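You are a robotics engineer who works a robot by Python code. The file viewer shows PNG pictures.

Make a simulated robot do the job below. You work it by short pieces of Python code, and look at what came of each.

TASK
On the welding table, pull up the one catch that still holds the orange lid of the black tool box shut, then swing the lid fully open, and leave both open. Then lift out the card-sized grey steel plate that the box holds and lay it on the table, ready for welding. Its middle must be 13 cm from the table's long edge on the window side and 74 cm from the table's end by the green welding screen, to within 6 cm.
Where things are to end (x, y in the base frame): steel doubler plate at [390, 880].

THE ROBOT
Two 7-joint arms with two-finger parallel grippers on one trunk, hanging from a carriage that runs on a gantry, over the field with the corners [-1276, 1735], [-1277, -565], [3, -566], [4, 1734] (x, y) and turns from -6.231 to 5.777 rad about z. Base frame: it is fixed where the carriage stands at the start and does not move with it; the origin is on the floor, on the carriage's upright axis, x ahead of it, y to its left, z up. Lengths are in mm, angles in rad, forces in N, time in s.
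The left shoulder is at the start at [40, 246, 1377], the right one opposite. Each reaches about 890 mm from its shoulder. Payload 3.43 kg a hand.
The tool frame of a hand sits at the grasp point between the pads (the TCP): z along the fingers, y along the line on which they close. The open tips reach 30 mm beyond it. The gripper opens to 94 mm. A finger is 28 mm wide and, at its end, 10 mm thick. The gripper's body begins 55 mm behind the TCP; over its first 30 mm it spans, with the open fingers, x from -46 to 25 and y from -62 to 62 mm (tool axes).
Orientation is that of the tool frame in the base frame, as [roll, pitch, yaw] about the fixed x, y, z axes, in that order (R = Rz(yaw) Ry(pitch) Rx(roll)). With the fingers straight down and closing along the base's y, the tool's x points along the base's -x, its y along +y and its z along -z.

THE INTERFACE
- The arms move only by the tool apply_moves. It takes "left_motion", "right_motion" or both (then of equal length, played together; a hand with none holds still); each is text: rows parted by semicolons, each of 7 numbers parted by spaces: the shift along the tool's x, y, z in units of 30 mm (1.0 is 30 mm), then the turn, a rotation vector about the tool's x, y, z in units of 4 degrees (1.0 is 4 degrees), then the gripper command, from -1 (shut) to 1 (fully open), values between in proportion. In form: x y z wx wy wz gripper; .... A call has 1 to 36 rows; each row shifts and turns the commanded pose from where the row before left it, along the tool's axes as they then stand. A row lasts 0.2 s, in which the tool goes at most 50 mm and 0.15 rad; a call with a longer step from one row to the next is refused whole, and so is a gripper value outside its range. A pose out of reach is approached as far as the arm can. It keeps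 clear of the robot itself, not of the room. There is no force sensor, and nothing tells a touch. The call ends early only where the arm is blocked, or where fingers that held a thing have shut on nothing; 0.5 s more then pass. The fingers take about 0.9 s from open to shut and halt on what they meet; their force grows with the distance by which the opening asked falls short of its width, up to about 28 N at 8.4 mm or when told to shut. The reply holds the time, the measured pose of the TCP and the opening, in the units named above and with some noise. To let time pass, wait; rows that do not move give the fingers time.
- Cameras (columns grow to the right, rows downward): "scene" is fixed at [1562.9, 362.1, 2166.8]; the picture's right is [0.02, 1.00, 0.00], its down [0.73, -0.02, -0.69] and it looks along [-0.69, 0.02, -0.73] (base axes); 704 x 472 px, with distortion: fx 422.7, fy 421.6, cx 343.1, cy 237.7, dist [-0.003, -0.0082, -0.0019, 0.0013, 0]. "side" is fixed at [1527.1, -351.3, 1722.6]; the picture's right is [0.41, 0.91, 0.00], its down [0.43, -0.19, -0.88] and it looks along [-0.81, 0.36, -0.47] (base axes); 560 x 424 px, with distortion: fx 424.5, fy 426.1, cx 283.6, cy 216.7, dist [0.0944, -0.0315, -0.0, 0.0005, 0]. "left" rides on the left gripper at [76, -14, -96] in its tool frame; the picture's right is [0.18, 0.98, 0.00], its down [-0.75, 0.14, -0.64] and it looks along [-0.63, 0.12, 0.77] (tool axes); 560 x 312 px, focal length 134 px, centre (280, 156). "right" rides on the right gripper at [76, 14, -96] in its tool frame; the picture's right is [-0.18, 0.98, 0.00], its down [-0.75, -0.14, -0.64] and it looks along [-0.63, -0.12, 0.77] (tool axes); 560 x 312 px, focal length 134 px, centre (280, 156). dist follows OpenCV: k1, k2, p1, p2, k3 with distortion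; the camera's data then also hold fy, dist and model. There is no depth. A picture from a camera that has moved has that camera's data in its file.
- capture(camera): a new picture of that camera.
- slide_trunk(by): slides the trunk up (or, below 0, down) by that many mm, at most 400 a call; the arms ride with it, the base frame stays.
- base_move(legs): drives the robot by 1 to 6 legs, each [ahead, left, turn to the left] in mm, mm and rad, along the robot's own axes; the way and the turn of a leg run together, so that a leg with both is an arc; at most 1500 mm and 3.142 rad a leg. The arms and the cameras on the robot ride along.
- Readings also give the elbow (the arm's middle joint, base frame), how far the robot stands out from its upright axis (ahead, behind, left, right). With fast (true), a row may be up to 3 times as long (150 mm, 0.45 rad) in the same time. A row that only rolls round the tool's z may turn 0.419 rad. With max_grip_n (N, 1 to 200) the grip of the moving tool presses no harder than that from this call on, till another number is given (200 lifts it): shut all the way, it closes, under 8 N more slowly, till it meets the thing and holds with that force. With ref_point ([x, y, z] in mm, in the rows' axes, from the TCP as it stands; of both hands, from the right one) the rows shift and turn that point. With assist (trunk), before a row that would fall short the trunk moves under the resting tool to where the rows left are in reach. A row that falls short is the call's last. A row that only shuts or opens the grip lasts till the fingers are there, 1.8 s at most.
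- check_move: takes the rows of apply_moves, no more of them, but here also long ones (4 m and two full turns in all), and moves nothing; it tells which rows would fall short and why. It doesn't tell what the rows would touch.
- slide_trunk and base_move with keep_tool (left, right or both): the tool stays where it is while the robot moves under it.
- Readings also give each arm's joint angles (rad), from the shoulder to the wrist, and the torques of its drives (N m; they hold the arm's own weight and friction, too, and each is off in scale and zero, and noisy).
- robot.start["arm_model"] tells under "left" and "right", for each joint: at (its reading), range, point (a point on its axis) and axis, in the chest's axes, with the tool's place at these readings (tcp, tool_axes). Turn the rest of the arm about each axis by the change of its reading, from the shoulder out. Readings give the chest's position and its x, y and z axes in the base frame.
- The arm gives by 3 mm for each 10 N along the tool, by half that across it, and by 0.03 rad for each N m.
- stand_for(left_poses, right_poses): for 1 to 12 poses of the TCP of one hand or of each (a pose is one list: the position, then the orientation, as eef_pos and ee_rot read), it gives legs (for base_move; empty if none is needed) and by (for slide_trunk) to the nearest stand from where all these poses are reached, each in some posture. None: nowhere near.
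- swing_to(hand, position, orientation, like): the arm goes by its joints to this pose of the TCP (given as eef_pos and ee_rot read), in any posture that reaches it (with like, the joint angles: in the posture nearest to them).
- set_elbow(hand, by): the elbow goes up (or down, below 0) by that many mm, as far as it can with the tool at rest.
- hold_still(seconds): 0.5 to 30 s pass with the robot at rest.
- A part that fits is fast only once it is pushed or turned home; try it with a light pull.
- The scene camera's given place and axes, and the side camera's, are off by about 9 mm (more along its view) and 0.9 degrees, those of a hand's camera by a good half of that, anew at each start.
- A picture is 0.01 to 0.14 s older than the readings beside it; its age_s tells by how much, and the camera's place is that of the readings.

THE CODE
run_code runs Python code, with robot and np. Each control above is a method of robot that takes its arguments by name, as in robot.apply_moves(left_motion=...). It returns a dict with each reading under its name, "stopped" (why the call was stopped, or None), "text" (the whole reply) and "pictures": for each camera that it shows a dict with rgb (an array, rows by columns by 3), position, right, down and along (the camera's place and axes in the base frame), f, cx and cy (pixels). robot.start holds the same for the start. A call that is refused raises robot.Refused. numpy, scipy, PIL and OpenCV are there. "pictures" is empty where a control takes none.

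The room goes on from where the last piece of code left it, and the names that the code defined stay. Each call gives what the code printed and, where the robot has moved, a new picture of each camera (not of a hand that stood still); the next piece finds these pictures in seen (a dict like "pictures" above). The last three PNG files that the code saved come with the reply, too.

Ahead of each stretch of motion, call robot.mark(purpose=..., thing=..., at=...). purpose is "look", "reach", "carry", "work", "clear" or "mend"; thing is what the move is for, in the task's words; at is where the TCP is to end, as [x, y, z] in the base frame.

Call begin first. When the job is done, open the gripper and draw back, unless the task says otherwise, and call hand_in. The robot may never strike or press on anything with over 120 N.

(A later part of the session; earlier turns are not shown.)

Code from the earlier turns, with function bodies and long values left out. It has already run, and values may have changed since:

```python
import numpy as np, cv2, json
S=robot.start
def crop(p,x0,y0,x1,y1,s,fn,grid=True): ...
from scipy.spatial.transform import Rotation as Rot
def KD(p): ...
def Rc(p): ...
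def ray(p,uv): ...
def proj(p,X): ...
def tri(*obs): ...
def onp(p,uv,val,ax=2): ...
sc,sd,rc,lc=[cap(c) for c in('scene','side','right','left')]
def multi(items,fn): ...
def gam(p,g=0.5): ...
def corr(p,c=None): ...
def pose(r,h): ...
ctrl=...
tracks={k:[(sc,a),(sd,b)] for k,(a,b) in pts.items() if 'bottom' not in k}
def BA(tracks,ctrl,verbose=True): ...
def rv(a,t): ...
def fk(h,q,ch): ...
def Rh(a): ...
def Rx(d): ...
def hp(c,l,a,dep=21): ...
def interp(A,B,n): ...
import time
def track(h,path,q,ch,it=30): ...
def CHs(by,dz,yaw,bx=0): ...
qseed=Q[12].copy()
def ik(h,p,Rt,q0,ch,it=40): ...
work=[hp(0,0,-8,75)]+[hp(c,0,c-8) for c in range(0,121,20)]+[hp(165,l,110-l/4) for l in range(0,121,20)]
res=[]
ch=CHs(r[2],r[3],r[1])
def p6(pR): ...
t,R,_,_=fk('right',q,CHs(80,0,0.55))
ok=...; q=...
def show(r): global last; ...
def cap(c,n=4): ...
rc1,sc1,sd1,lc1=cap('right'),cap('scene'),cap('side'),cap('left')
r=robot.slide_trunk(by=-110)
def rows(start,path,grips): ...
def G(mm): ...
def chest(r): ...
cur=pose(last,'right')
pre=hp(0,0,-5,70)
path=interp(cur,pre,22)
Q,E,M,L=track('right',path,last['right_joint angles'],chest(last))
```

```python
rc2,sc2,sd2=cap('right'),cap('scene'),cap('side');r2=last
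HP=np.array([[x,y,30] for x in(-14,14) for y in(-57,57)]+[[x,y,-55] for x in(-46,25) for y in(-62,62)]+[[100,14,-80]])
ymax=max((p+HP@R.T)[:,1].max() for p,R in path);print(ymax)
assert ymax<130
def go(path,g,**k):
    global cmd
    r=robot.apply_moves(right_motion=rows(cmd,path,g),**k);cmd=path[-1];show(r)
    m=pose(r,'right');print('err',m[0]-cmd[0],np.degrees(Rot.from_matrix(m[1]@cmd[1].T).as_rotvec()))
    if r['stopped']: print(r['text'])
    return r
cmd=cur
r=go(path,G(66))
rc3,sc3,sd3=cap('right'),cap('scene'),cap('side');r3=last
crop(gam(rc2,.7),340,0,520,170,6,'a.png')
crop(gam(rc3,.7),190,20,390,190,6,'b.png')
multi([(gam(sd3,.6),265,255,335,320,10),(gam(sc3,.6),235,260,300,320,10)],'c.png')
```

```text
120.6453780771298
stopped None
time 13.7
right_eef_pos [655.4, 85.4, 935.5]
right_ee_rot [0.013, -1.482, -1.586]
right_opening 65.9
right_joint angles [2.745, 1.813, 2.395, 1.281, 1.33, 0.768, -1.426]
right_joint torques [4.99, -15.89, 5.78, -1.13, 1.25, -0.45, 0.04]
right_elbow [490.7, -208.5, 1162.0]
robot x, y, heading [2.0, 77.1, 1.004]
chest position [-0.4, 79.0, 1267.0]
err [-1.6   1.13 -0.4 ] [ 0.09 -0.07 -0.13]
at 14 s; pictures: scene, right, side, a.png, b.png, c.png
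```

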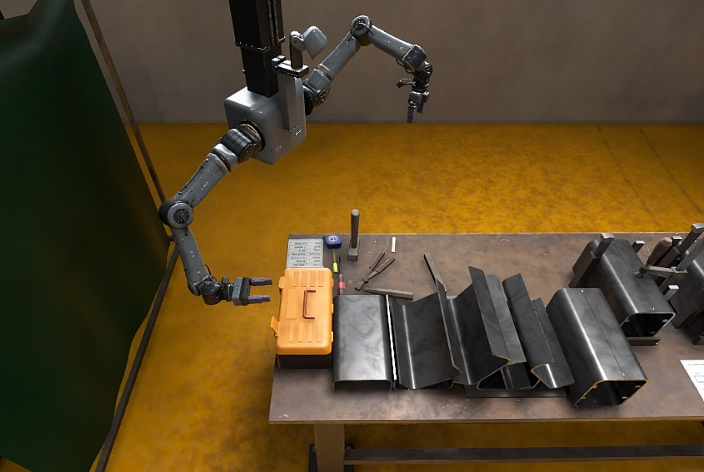

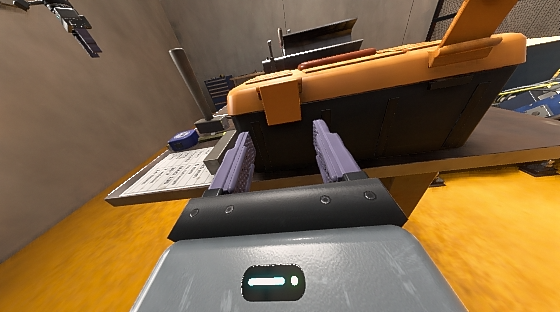

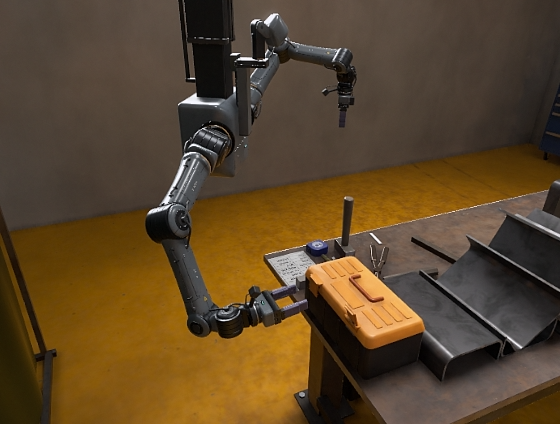

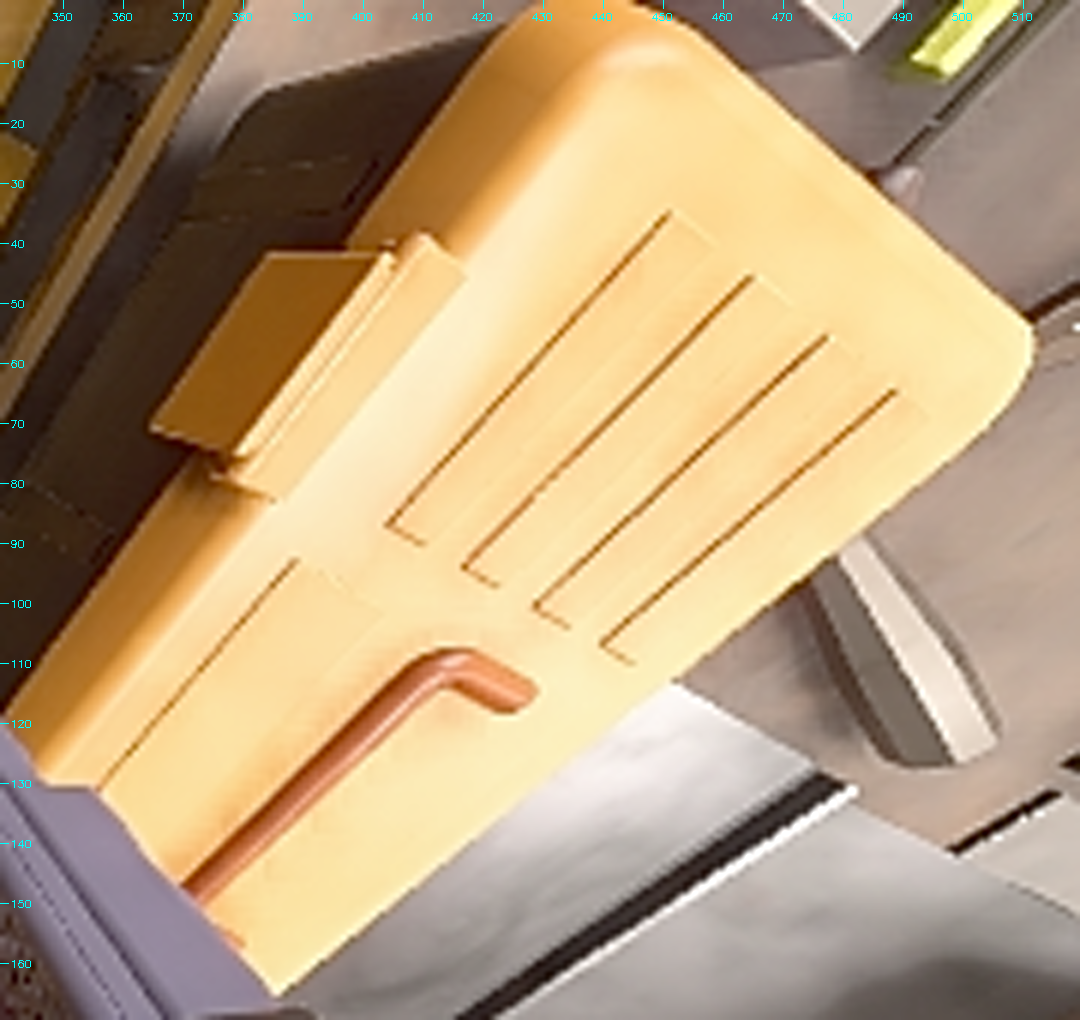

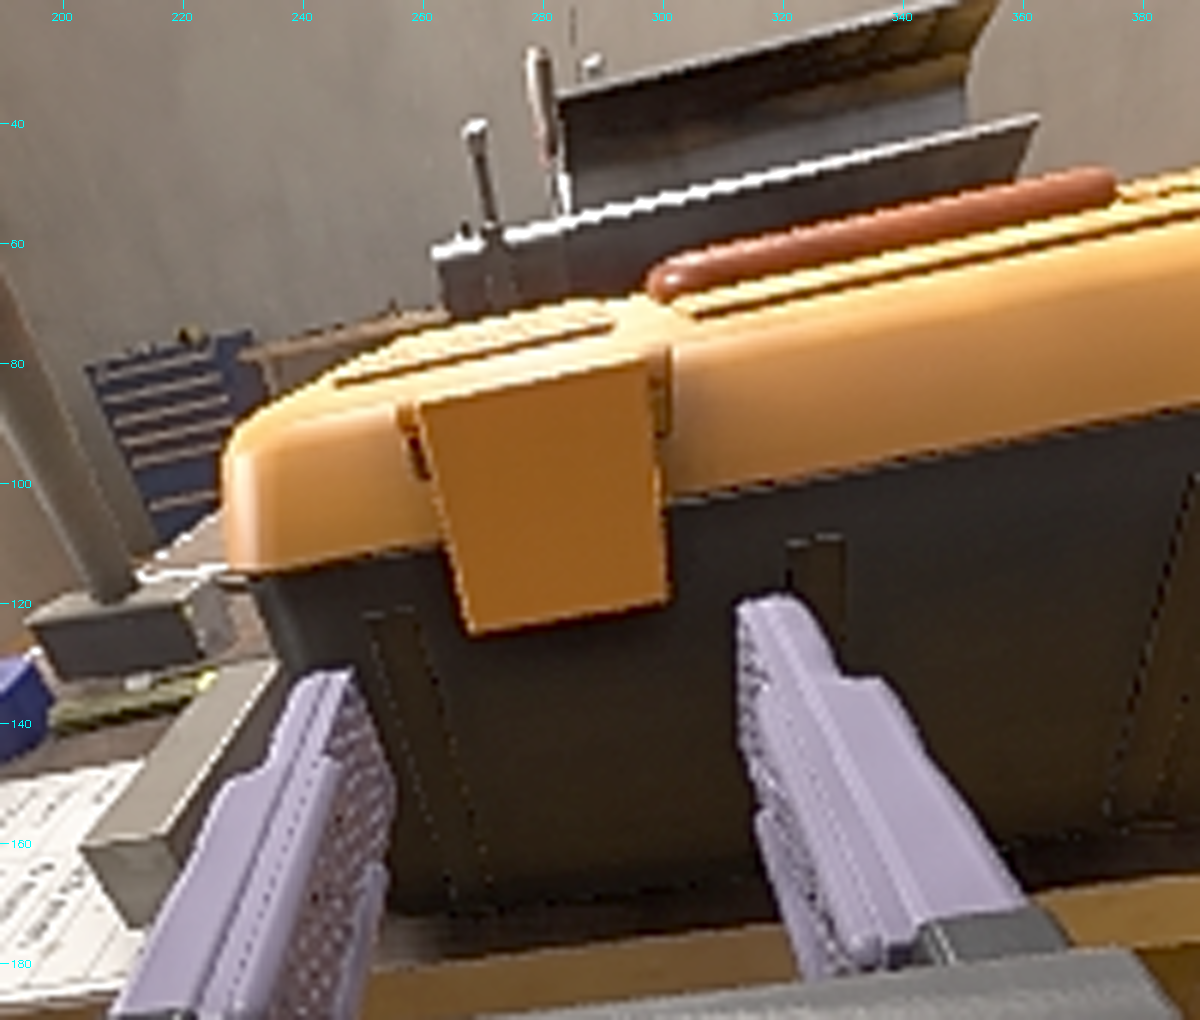

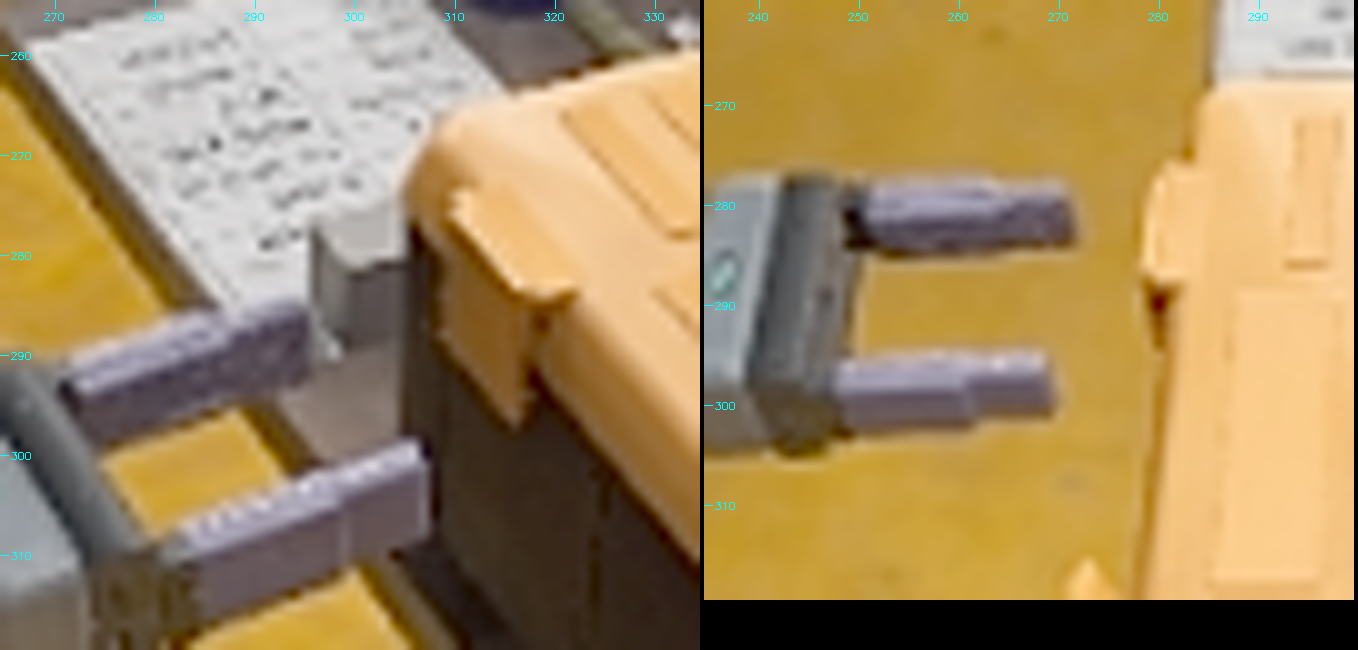

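```python
tracks['catch low far']+=[(rc1,(342.7,64.3)),(rc2,(364.3,71)),(rc3,(300.8,119.6))]
tracks['catch low near']+=[(rc1,(354.8,42.6)),(rc2,(384,41.6)),(rc3,(267.7,125.2))]
tracks['catch top far']=[(rc1,(350.3,66)),(rc2,(377.3,75)),(rc3,(297.3,79))]
tracks['catch top near']=[(rc1,(364.8,41.7)),(rc2,(403.3,41.5)),(rc3,(259.3,86.8))]
tracks['rib near1']+=[(rc1,(370,75.3)),(rc2,(404,87.2)),(rc3,(291.5,73.8))]
tracks['rib near4']+=[(rc1,(403.7,93.2)),(rc2,(445.5,110))]
tracks['rib near1 start']=[(rc1,(396.7,37.6)),(rc2,(451.2,34.5)),(rc3,(245,83.5)),(sd,(321,265.5))]
tracks['rib near4 start']=[(rc1,(427.5,58.3)),(rc2,(489,64.3)),(sd,(346.3,259.5))]
tracks['panel near-front']=[(rc1,(359.3,79.5)),(rc2,(389,92.5)),(rc3,(304.5,72)),(sd,(330.3,283))]
tracks['handle corner near']+=[(rc1,(380,93.5)),(rc2,(414.7,110)),(rc3,(301,66))]
tracks['table corner']+=[(rc3,(105,199))]
tracks['bar corner']=[(sd,(299.5,281)),(rc3,(216.5,158.5))]
BA(tracks,ctrl)
RC1,RC2,RC3=map(corr,(rc1,rc2,rc3));SC,SD,RC,LC=map(corr,(sc,sd,rc,lc))
p3,R3=pose(r3,'right')
for nm,a,b,c in[('far finger tip top',(268.5,295.5),(305.5,299.3),(317.5,119)),('near finger tip top',(270.8,278.8),(294,285),(243.5,131.6))]:
    X,e=tri((SC,a),(SD,b),(RC3,c));print(nm,X,e,R3.T@(X-p3))
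print('wall rib top',tri((RC2,(403,25.3)),(RC3,(250.5,122.3))),tri((RC2,(397,34)),(RC3,(258.5,120.7))))
# rim line: intersect in y-z
def yz(*obs):
    A=[];b=[]
    for p,uv in obs:
        o,d=ray(p,uv);n=np.array([-d[2],d[1]]);n/=np.linalg.norm(n);A.append(n);b.append(n@o[1:])
    return np.linalg.lstsq(np.array(A),np.array(b),rcond=None)[0]
print('rim',yz((RC2,(358,92.5)),(RC3,(310,102))),'wall bottom',yz((RC2,(352,66)),(RC3,(320,165))))
multi([(gam(rc3,.7),415,0,530,100,9)],'a.png')
multi([(gam(rc3,.7),225,110,345,190,10)],'b.png')
```

```text
scene [ -0.6   1.2 -25.5] [-0.05  0.18  0.62]
side [ 1.1  3.5 -1.7] [-0.12 -0.7   0.39]
right [-3.2 -0.6 -1.2] [ 0.16 -0.28  0.11]
left [ 1.6  0.6 -1.1] [ 0.02  0.03 -0.17]
ctrl scene [ 0.3 -0.3]
ctrl scene [-0.2 -0.4]
ctrl scene [0.2 0.1]
ctrl scene [-0.1 -0.1]
ctrl side [ 0.2 -0. ]
ctrl side [ 0.1 -0.3]
ctrl side [0.5 0.1]
ctrl side [-0.4 -0. ]
handle end near [701.1 282.  991.1] [[-0.0, -0.0], [0.0, 0.0]]
handle end far [810.3 282.2 991.3] [[-0.0, -0.0], [0.0, 0.0]]
handle corner near [698.5 249.6 993.4] [[1.0, -1.0], [0.4, -0.3], [-0.3, -0.6], [-0.2, -0.2], [0.5, -0.1]]
handle corner far [808.5 246.4 992.4] [[-0.0, -0.1], [0.0, 0.1]]
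panel far-front [814.8 185.9 990.3] [[-0.3, 0.5], [-0.0, -0.0], [0.2, -0.2]]
panel far-back [810.9 221.5 987. ] [[-0.0, -0.0], [0.0, 0.0]]
rib far1 [897.4 200.6 987.5] [[0.1, 0.2], [-0.1, -0.1]]
rib far4 [898.8 304.8 988.7] [[0.0, 0.2], [-0.1, -0.1]]
rib near1 [678.4 201.4 988.9] [[0.1, 0.1], [0.2, 0.2], [-0.2, -0.1], [0.1, -0.2], [0.0, -0.2]]
rib near4 [677.7 306.8 989.7] [[0.2, -0.4], [0.2, -0.3], [-0.5, -0.0], [0.0, -0.1]]
table corner [285.2 146.5 848.3] [[-0.1, -0.0], [-0.1, -0.2], [0.1, 0.0]]
table far corner [1093.   145.5  845.4] [[-0.2, 0.2], [0.3, -0.3]]
tape [344.8 340.1 881.3] [[0.1, -0.2], [-0.3, 0.1], [0.1, 0.1]]
paper corner [527.9 149.7 850.3] [[0.6, 0.2], [-0.4, -0.3]]
hammer top [ 392.9  429.  1077.2] [[-0.1, 0.7], [-0.3, -0.5], [0.1, 0.0]]
pliers pivot [543.7 470.2 861.9] [[-0.0, -0.4], [-0.1, 0.3], [0.1, 0.2]]
chalk [393.6 595.5 851.2] [[-0.3, -0.0], [0.1, 0.1], [0.1, -0.0]]
catch low far [681.3 150.6 940.6] [[0.1, -0.1], [-0.4, 0.3], [0.3, -0.3], [0.3, -0.2], [0.2, -0.1]]
catch low near [637.6 149.5 941. ] [[-0.0, 0.3], [-0.1, 0.4], [0.4, -0.3], [0.1, -0.1], [0.1, -0.1]]
open catch tip near [ 828.3  150.8 1027.2] [[-0.6, 1.0], [-0.2, 0.6], [0.7, -0.3]]
open catch tip far [ 869.8  150.8 1026.4] [[-0.0, 0.1], [0.1, 0.0]]
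catch top far [681.3 148.3 986.8] [[-0.5, 0.1], [0.4, -0.1], [0.0, 0.0]]
catch top near [637.9 148.9 986.8] [[-0.1, 0.7], [-0.1, 0.1], [-0.7, 0.1]]
rib near1 start [609.7 201.5 988.8] [[0.0, 0.2], [0.2, 0.4], [-0.5, 0.1], [-0.6, 0.4]]
rib near4 start [608.6 293.6 987. ] [[0.1, 0.1], [-0.1, -0.1], [-0.1, -0.0]]
panel near-front [694.1 185.8 988.8] [[0.1, 0.1], [-0.1, 0.2], [-0.1, 0.1], [-0.3, -0.2]]
bar corner [527.9 175.1 885.8] [[-0.0, -0.1], [0.0, 0.0]]
far finger tip top [693.  111.8 952.8] [1.9, 2.0, 1.2] [14.84 37.56 27.91]
near finger tip top [616.7 112.5 951.2] [1.4, 2.2, 1.3] [ 13.29 -38.74  28.3 ]
wall rib top (array([613.8, 157.9, 945.8]), [0.1, 0.1]) (array([624.8, 158.1, 946. ]), [0.3, 0.3])
rim [155.07 958.85] wall bottom [167.76 845.48]
at 14 s; pictures: a.png, b.png
```

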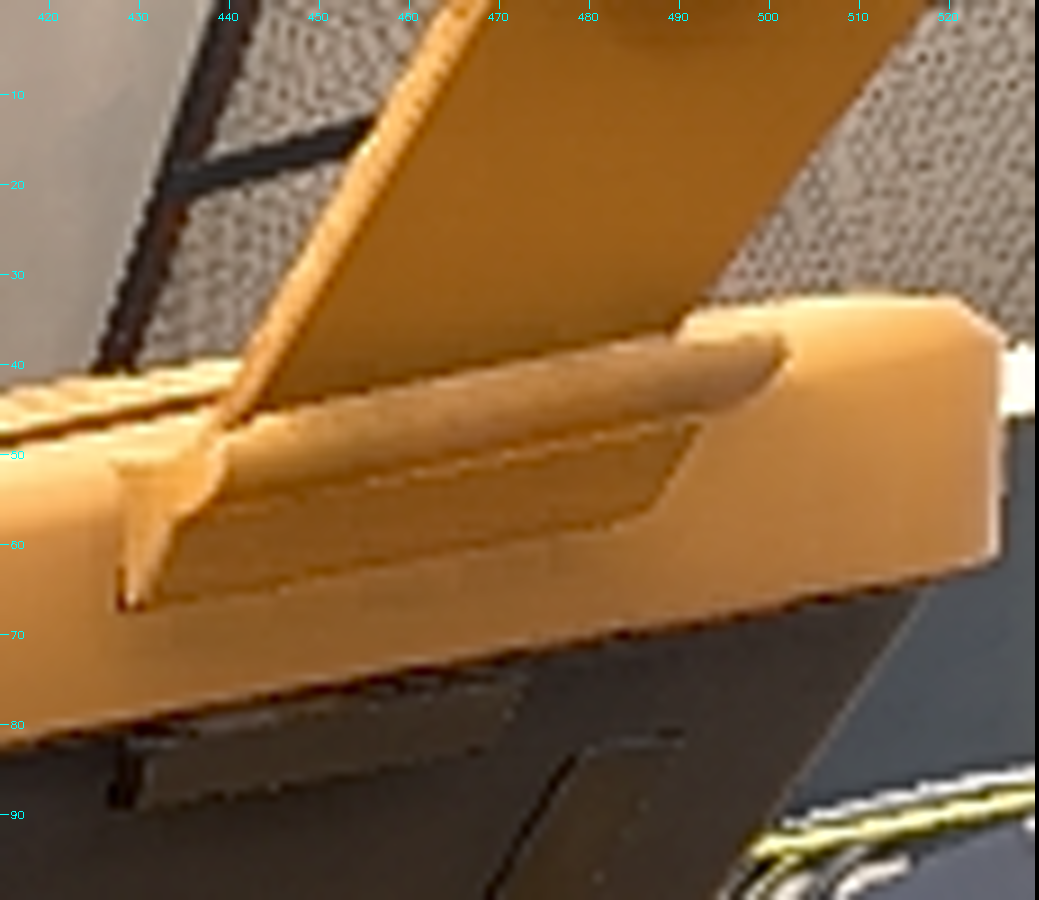

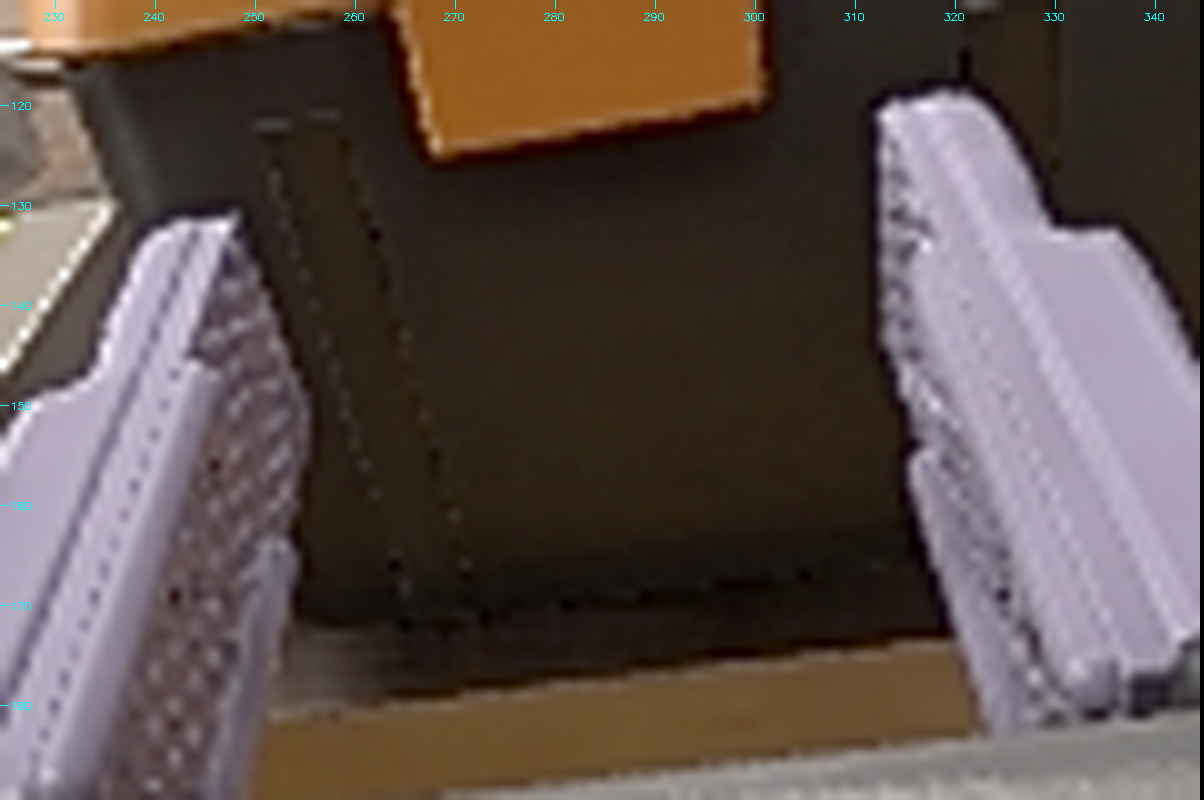

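```python
def meas(n=6):
    rs=[robot.capture(camera='right') for i in range(n)]
    if 'right_eef_pos' not in rs[0]: return pose(last,'right')
    ps=[pose(r,'right') for r in rs]
    return np.mean([p[0] for p in ps],0),Rot.from_matrix([p[1] for p in ps]).mean().as_matrix()
m=meas();print(m[0],m[0]-cmd[0])
cmd=(m[0],cmd[1])
CH=np.array([659.5,154.5,983.5]);LH=np.array([659.5,338,958.])
g0=(np.array([659.5,128.3,939.3]),Rh(-5))
path=interp(cmd,g0,5)
rig=lambda c:(CH+Rx(c)@(g0[0]-CH),Rx(c)@g0[1])
print(robot.check_move(right_motion=rows(cmd,path+[rig(c) for c in range(6,133,6)],G(56)))['text'])
r=go(path,G(56))
rc4,sc4,sd4=cap('right'),cap('scene'),cap('side')
crop(gam(rc4,.7),210,60,370,190,6,'b.png')
multi([(gam(sd4,.6),275,255,345,320,10),(gam(sc4,.6),245,260,310,320,10)],'c.png')
```

```text
[655.4  85.4 935.5] [-1.6   1.13 -0.4 ]
every row is in reach
stopped None
time 15.1
right_eef_pos [659.6, 128.0, 939.5]
right_ee_rot [0.009, -1.479, -1.58]
right_opening 55.8
right_joint angles [2.85, 1.806, 2.374, 1.347, 1.178, 0.742, -1.527]
right_joint torques [6.27, -16.58, 5.89, -0.81, 1.29, -0.36, 0.07]
right_elbow [498.1, -200.3, 1161.8]
robot x, y, heading [2.0, 77.2, 1.004]
chest position [-0.6, 79.1, 1267.0]
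err [ 0.1 -0.3  0.2] [ 0.26 -0.05 -0.01]
at 15 s; pictures: scene, right, side, b.png, c.png
```

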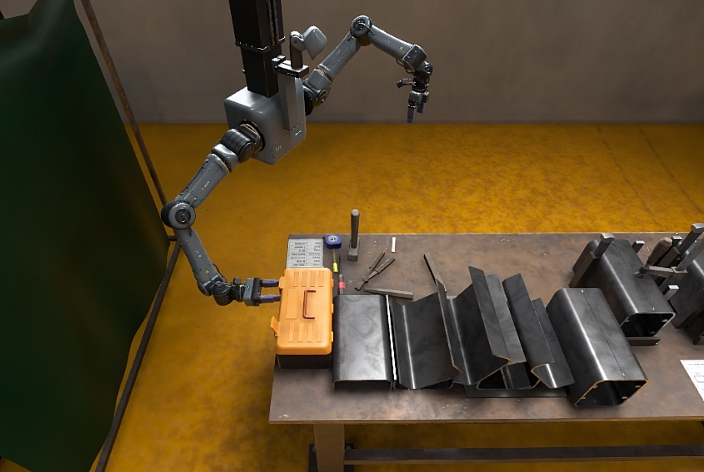

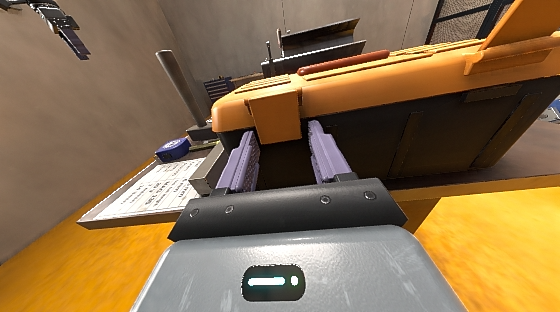

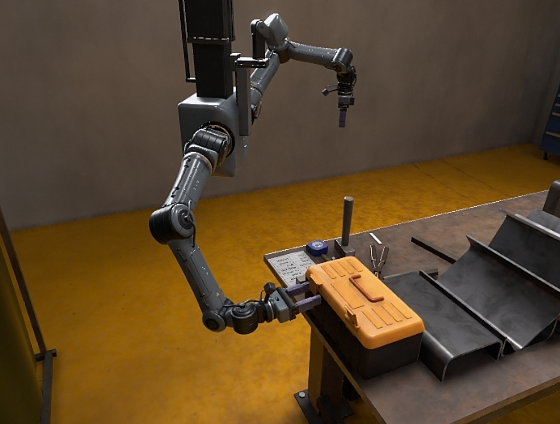

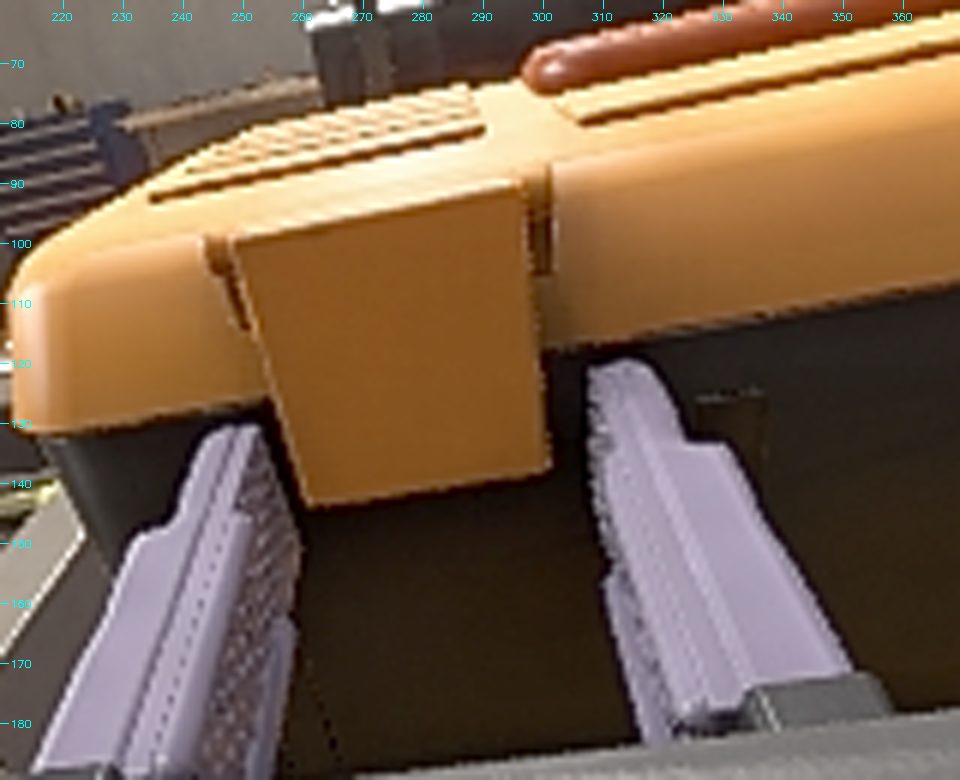

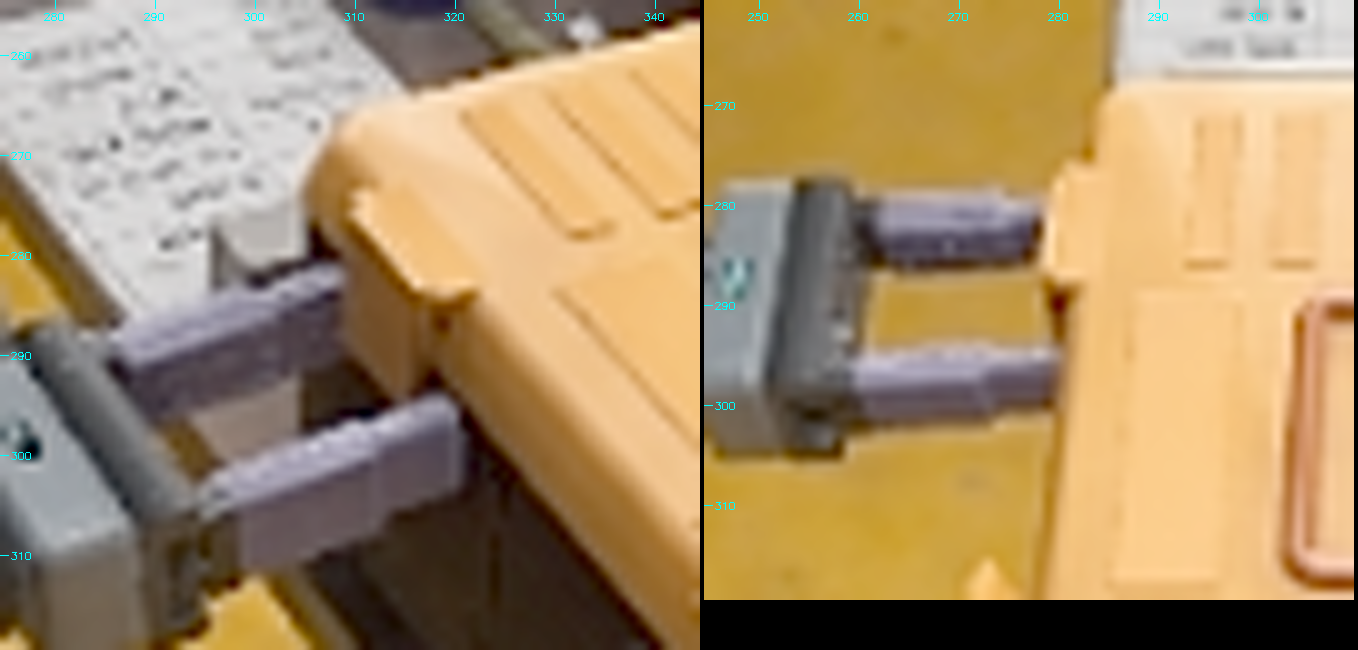

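```python
g0=(np.array([659.0,129.5,939.4]),Rh(-5));CH[0]=LH[0]=659
robot.mark(purpose='work',thing='closed catch of the tool box',at=[float(v) for v in rig(126)[0]])
r=go([g0,g0],[G(52),-1],max_grip_n=20)
rc5=cap('right')
if 38<r['right_opening']<47:
    r=go([rig(c) for c in(2,5,8,12,16,20,25)],-1)
rc6,sc6,sd6=cap('right'),cap('scene'),cap('side')
multi([(gam(rc5,.7),220,70,350,190,5),(gam(rc6,.7),220,70,350,190,5)],'b.png')
multi([(gam(sd6,.6),275,255,345,320,10),(gam(sc6,.6),245,260,310,320,10)],'c.png')
```

```text
stopped None
time 16.6
right_eef_pos [659.2, 128.2, 937.9]
right_ee_rot [0.002, -1.483, -1.575]
right_opening 43.6
right_joint angles [2.85, 1.805, 2.372, 1.351, 1.176, 0.74, -1.531]
right_joint torques [7.21, -16.57, 6.7, -0.5, 1.3, -0.32, 0.08]
right_elbow [498.1, -200.3, 1161.8]
robot x, y, heading [2.0, 77.1, 1.004]
chest position [-0.6, 78.9, 1267.0]
err [ 0.2 -1.3 -1.5] [ 0.03 -0.01 -0.13]
stopped None
time 18.4
right_eef_pos [658.8, 112.4, 954.5]
right_ee_rot [3.129, -1.222, 1.574]
right_opening 43.6
right_joint angles [2.724, 1.325, 2.244, 1.669, 1.004, 0.45, -1.597]
right_joint torques [6.19, -14.95, 3.19, -3.87, 0.51, -0.32, 0.02]
right_elbow [536.0, -164.0, 1312.7]
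robot x, y, heading [2.0, 77.1, 1.004]
chest position [-0.5, 79.0, 1267.0]
err [-0.2 -0.8  0.4] [ 0.02 -0.25 -0.49]
at 18 s; pictures: scene, right, side, b.png, c.png
```

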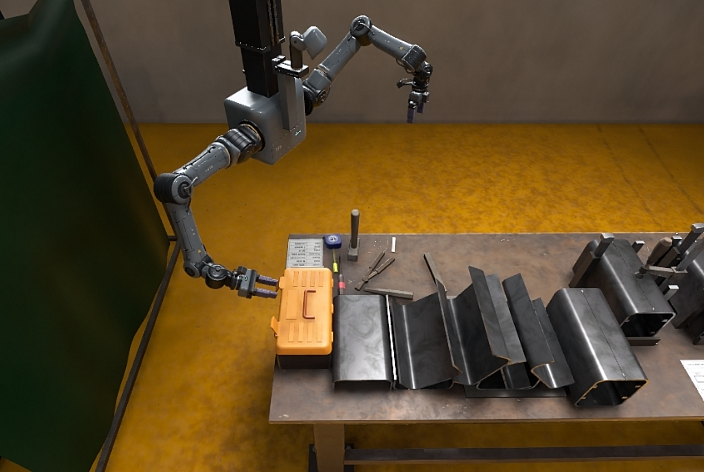

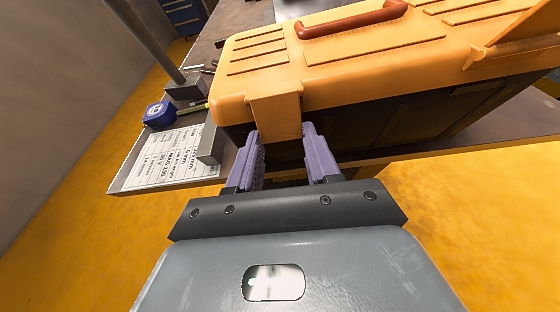

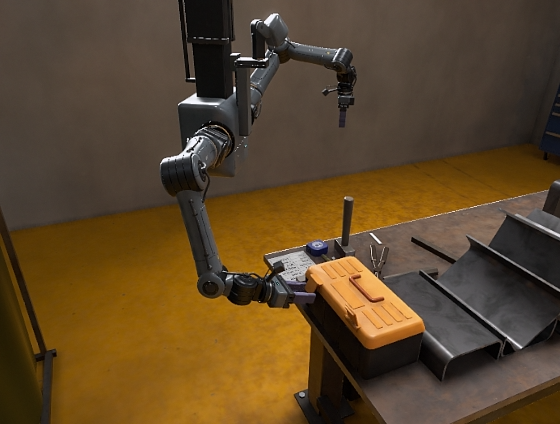

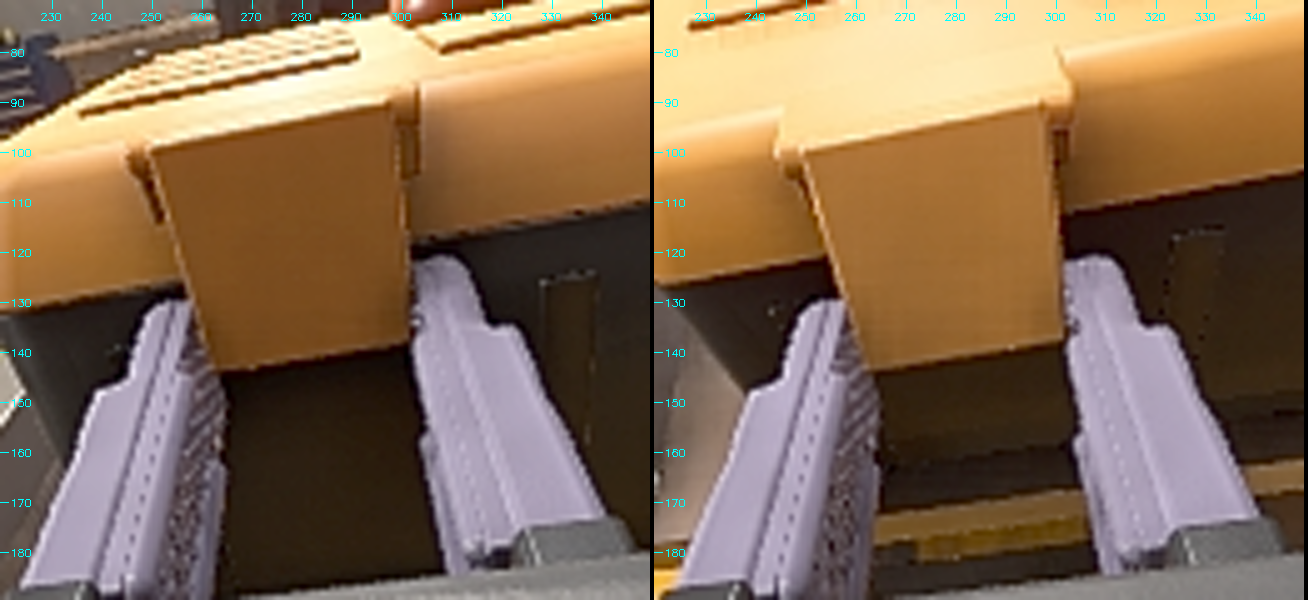

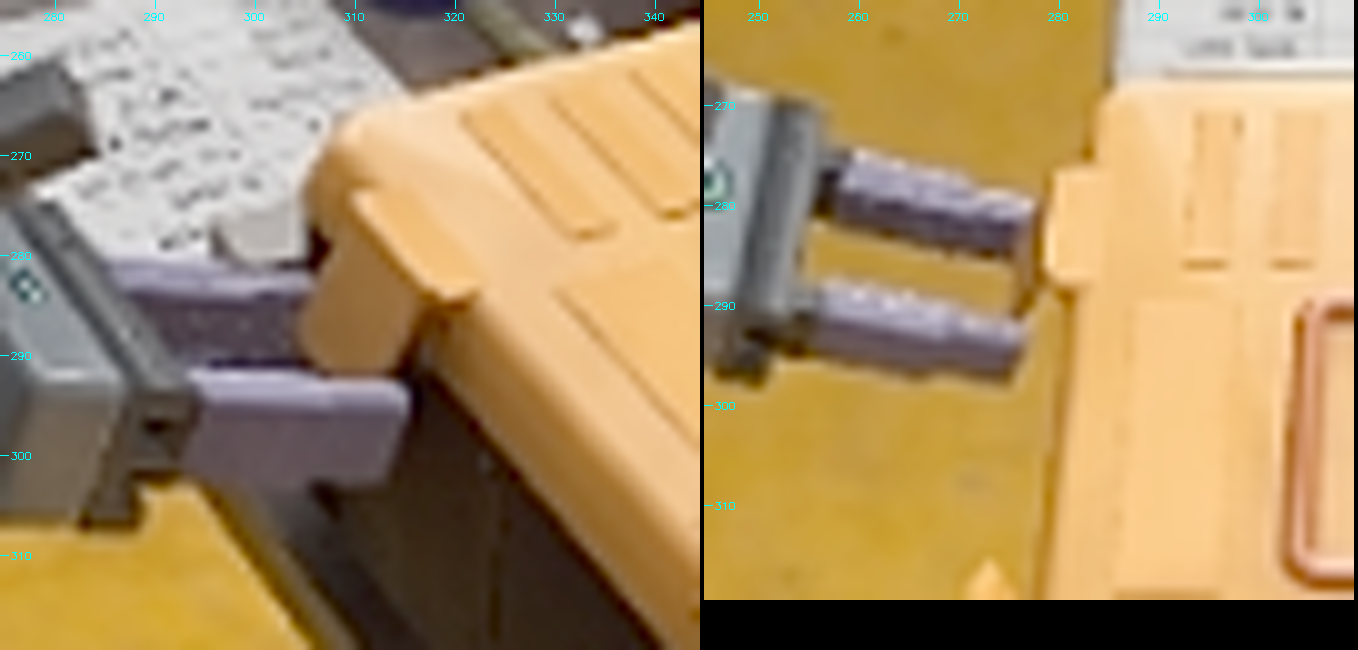

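```python
r=go([rig(c) for c in np.linspace(25,126,19)[1:]],-1,max_grip_n=12)
rc7,sc7,sd7=cap('right'),cap('scene'),cap('side');r7=last
multi([(gam(rc6,.7),220,70,350,190,5),(gam(rc7,1),220,70,350,190,5)],'b.png')
multi([(gam(sd7,.6),275,235,345,300,10),(gam(sc7,.6),255,240,320,300,10)],'c.png')
```

```text
stopped None
time 22.5
right_eef_pos [660.4, 131.4, 1028.8]
right_ee_rot [-3.137, 0.548, 1.572]
right_opening 43.6
right_joint angles [2.07, -0.117, 2.288, 1.702, 0.45, 0.852, -0.803]
right_joint torques [21.34, -3.44, -4.05, -4.78, -0.35, -0.33, 0.02]
right_elbow [380.5, 247.9, 1411.6]
robot x, y, heading [2.0, 77.1, 1.004]
chest position [-0.4, 78.6, 1266.9]
err [ 1.4  -2.12 -0.85] [-0.4   0.22 -0.07]
at 22 s; pictures: scene, right, side, b.png, c.png
```

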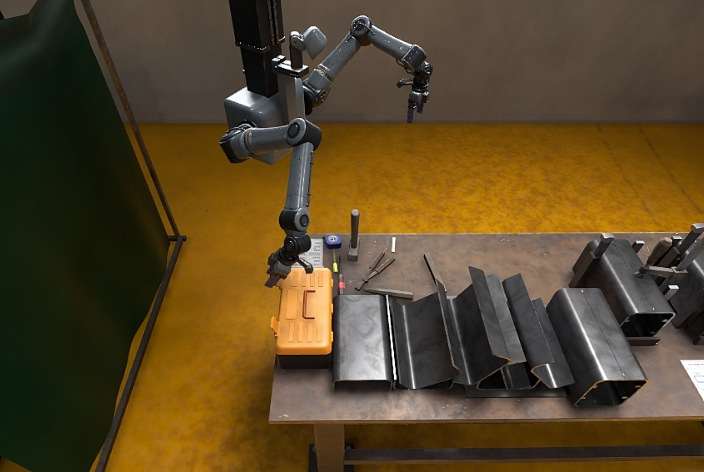

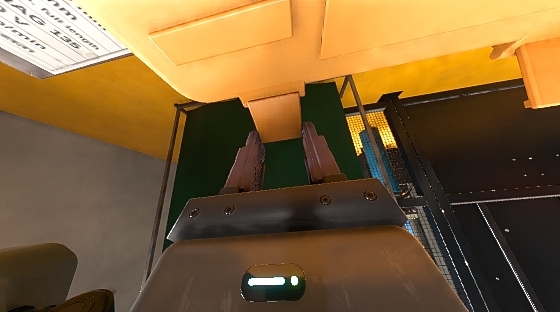

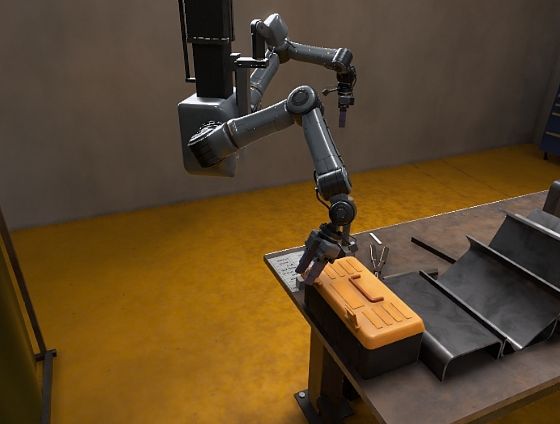

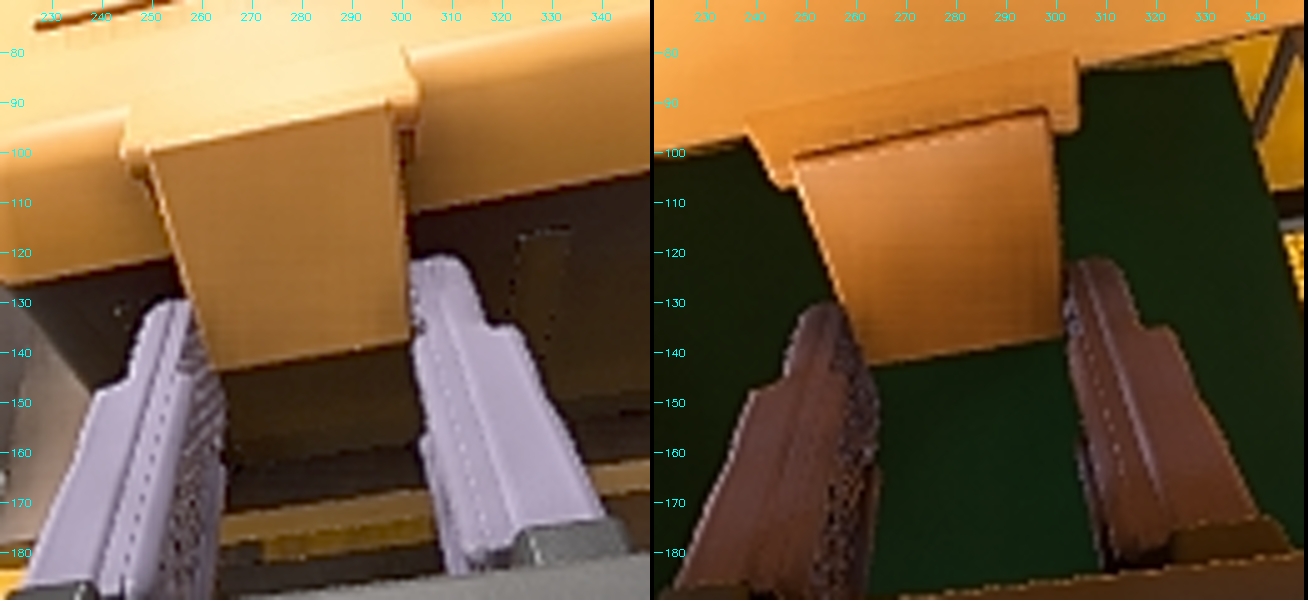

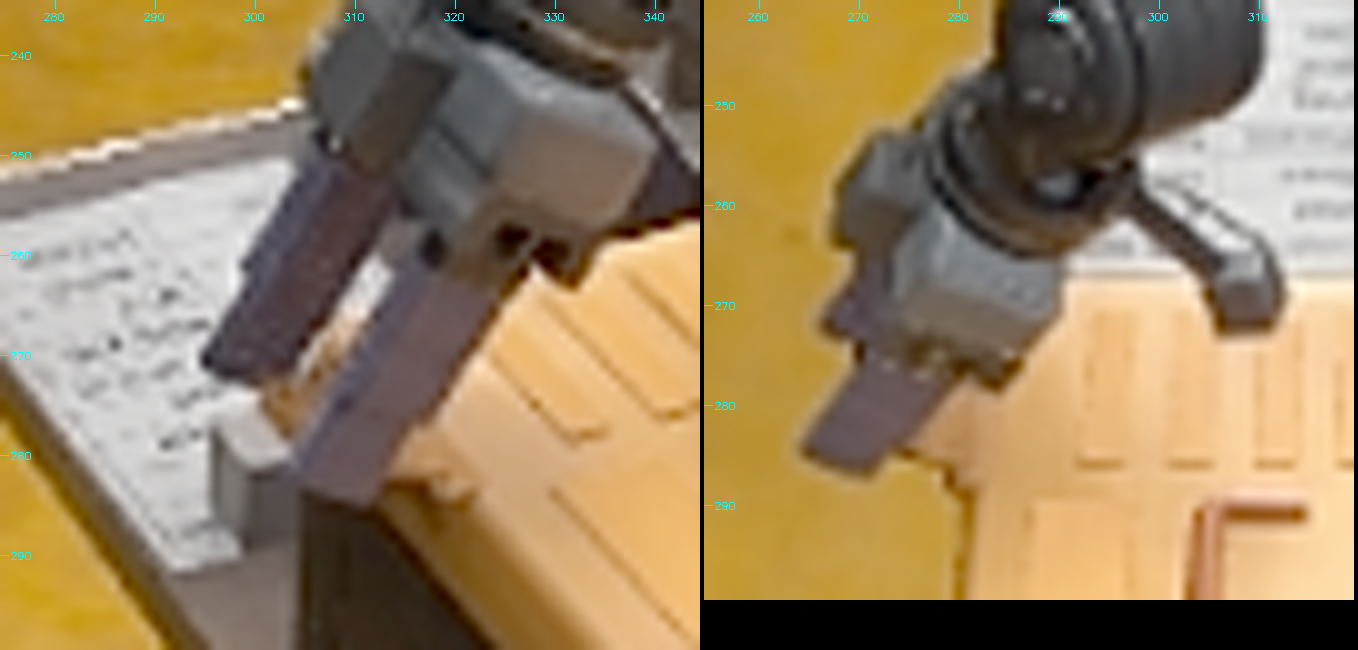

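```python
m=pose(last,'right');cmd=(m[0],cmd[1])
PT=np.array([2.,0,23.]);pv=m[0]+m[1]@PT;print('pivot',pv)
CH=np.array([659.5,153.3,983.5]);LH=np.array([659.5,337,958.]);pv[0]=659.5
arm0=Rx(-126)@(pv-CH);print(arm0)
def hp(c,l,a):
    P_=CH+Rx(c)@arm0;P_=LH+Rx(l)@(P_-LH);R=Rh(a);return P_-R@PT,R
pa=[hp(c,l,121) for c,l in zip((131,137,143,149,155),(0.1,0.2,0.4,0.6,1))]
pitch=lambda l:121-l*0.3
pb=[hp(155,l,pitch(l)) for l in(3,6,10,14,18,22,26,30,35)]
print(robot.check_move(right_motion=rows(cmd,pa+pb+[hp(155,l,pitch(l)) for l in range(40,126,5)],-1))['text'])
robot.mark(purpose='work',thing='closed catch of the tool box',at=[float(v) for v in pa[-1][0]])
r=go(pa,-1,max_grip_n=6)
rc8,sc8,sd8=cap('right'),cap('scene'),cap('side');r8=last
multi([(gam(rc7,.7),220,70,350,190,5),(gam(rc8,.7),220,70,350,190,5)],'b.png')
multi([(gam(sd8,.6),275,235,345,300,10),(gam(sc8,.6),255,240,320,300,10)],'c.png')
```

```text
pivot [ 660.31  121.12 1008.13]
[  0.    -1.01 -40.51]
right hand would fall short: row 27, 28, 31 (row 27: joint 3 at its end (1 is at the shoulder); short by 8.0 mm and 0.017 rad; another posture of the arm reaches the last pose; with assist the robot looks for a place from which the rows are in reach)
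stopped None
time 24.0
right_eef_pos [658.0, 148.2, 1043.6]
right_ee_rot [-3.14, 0.547, 1.569]
right_opening 43.7
right_joint angles [2.098, -0.131, 2.297, 1.677, 0.463, 0.902, -0.775]
right_joint torques [23.31, -4.01, -5.04, -6.26, -0.59, -0.52, 0.01]
right_elbow [375.3, 244.5, 1418.9]
robot x, y, heading [2.0, 77.1, 1.004]
chest position [-1.0, 78.7, 1266.8]
err [-1.5  -0.15 -1.26] [-0.34  0.08 -0.15]
at 24 s; pictures: scene, right, side, b.png, c.png
```

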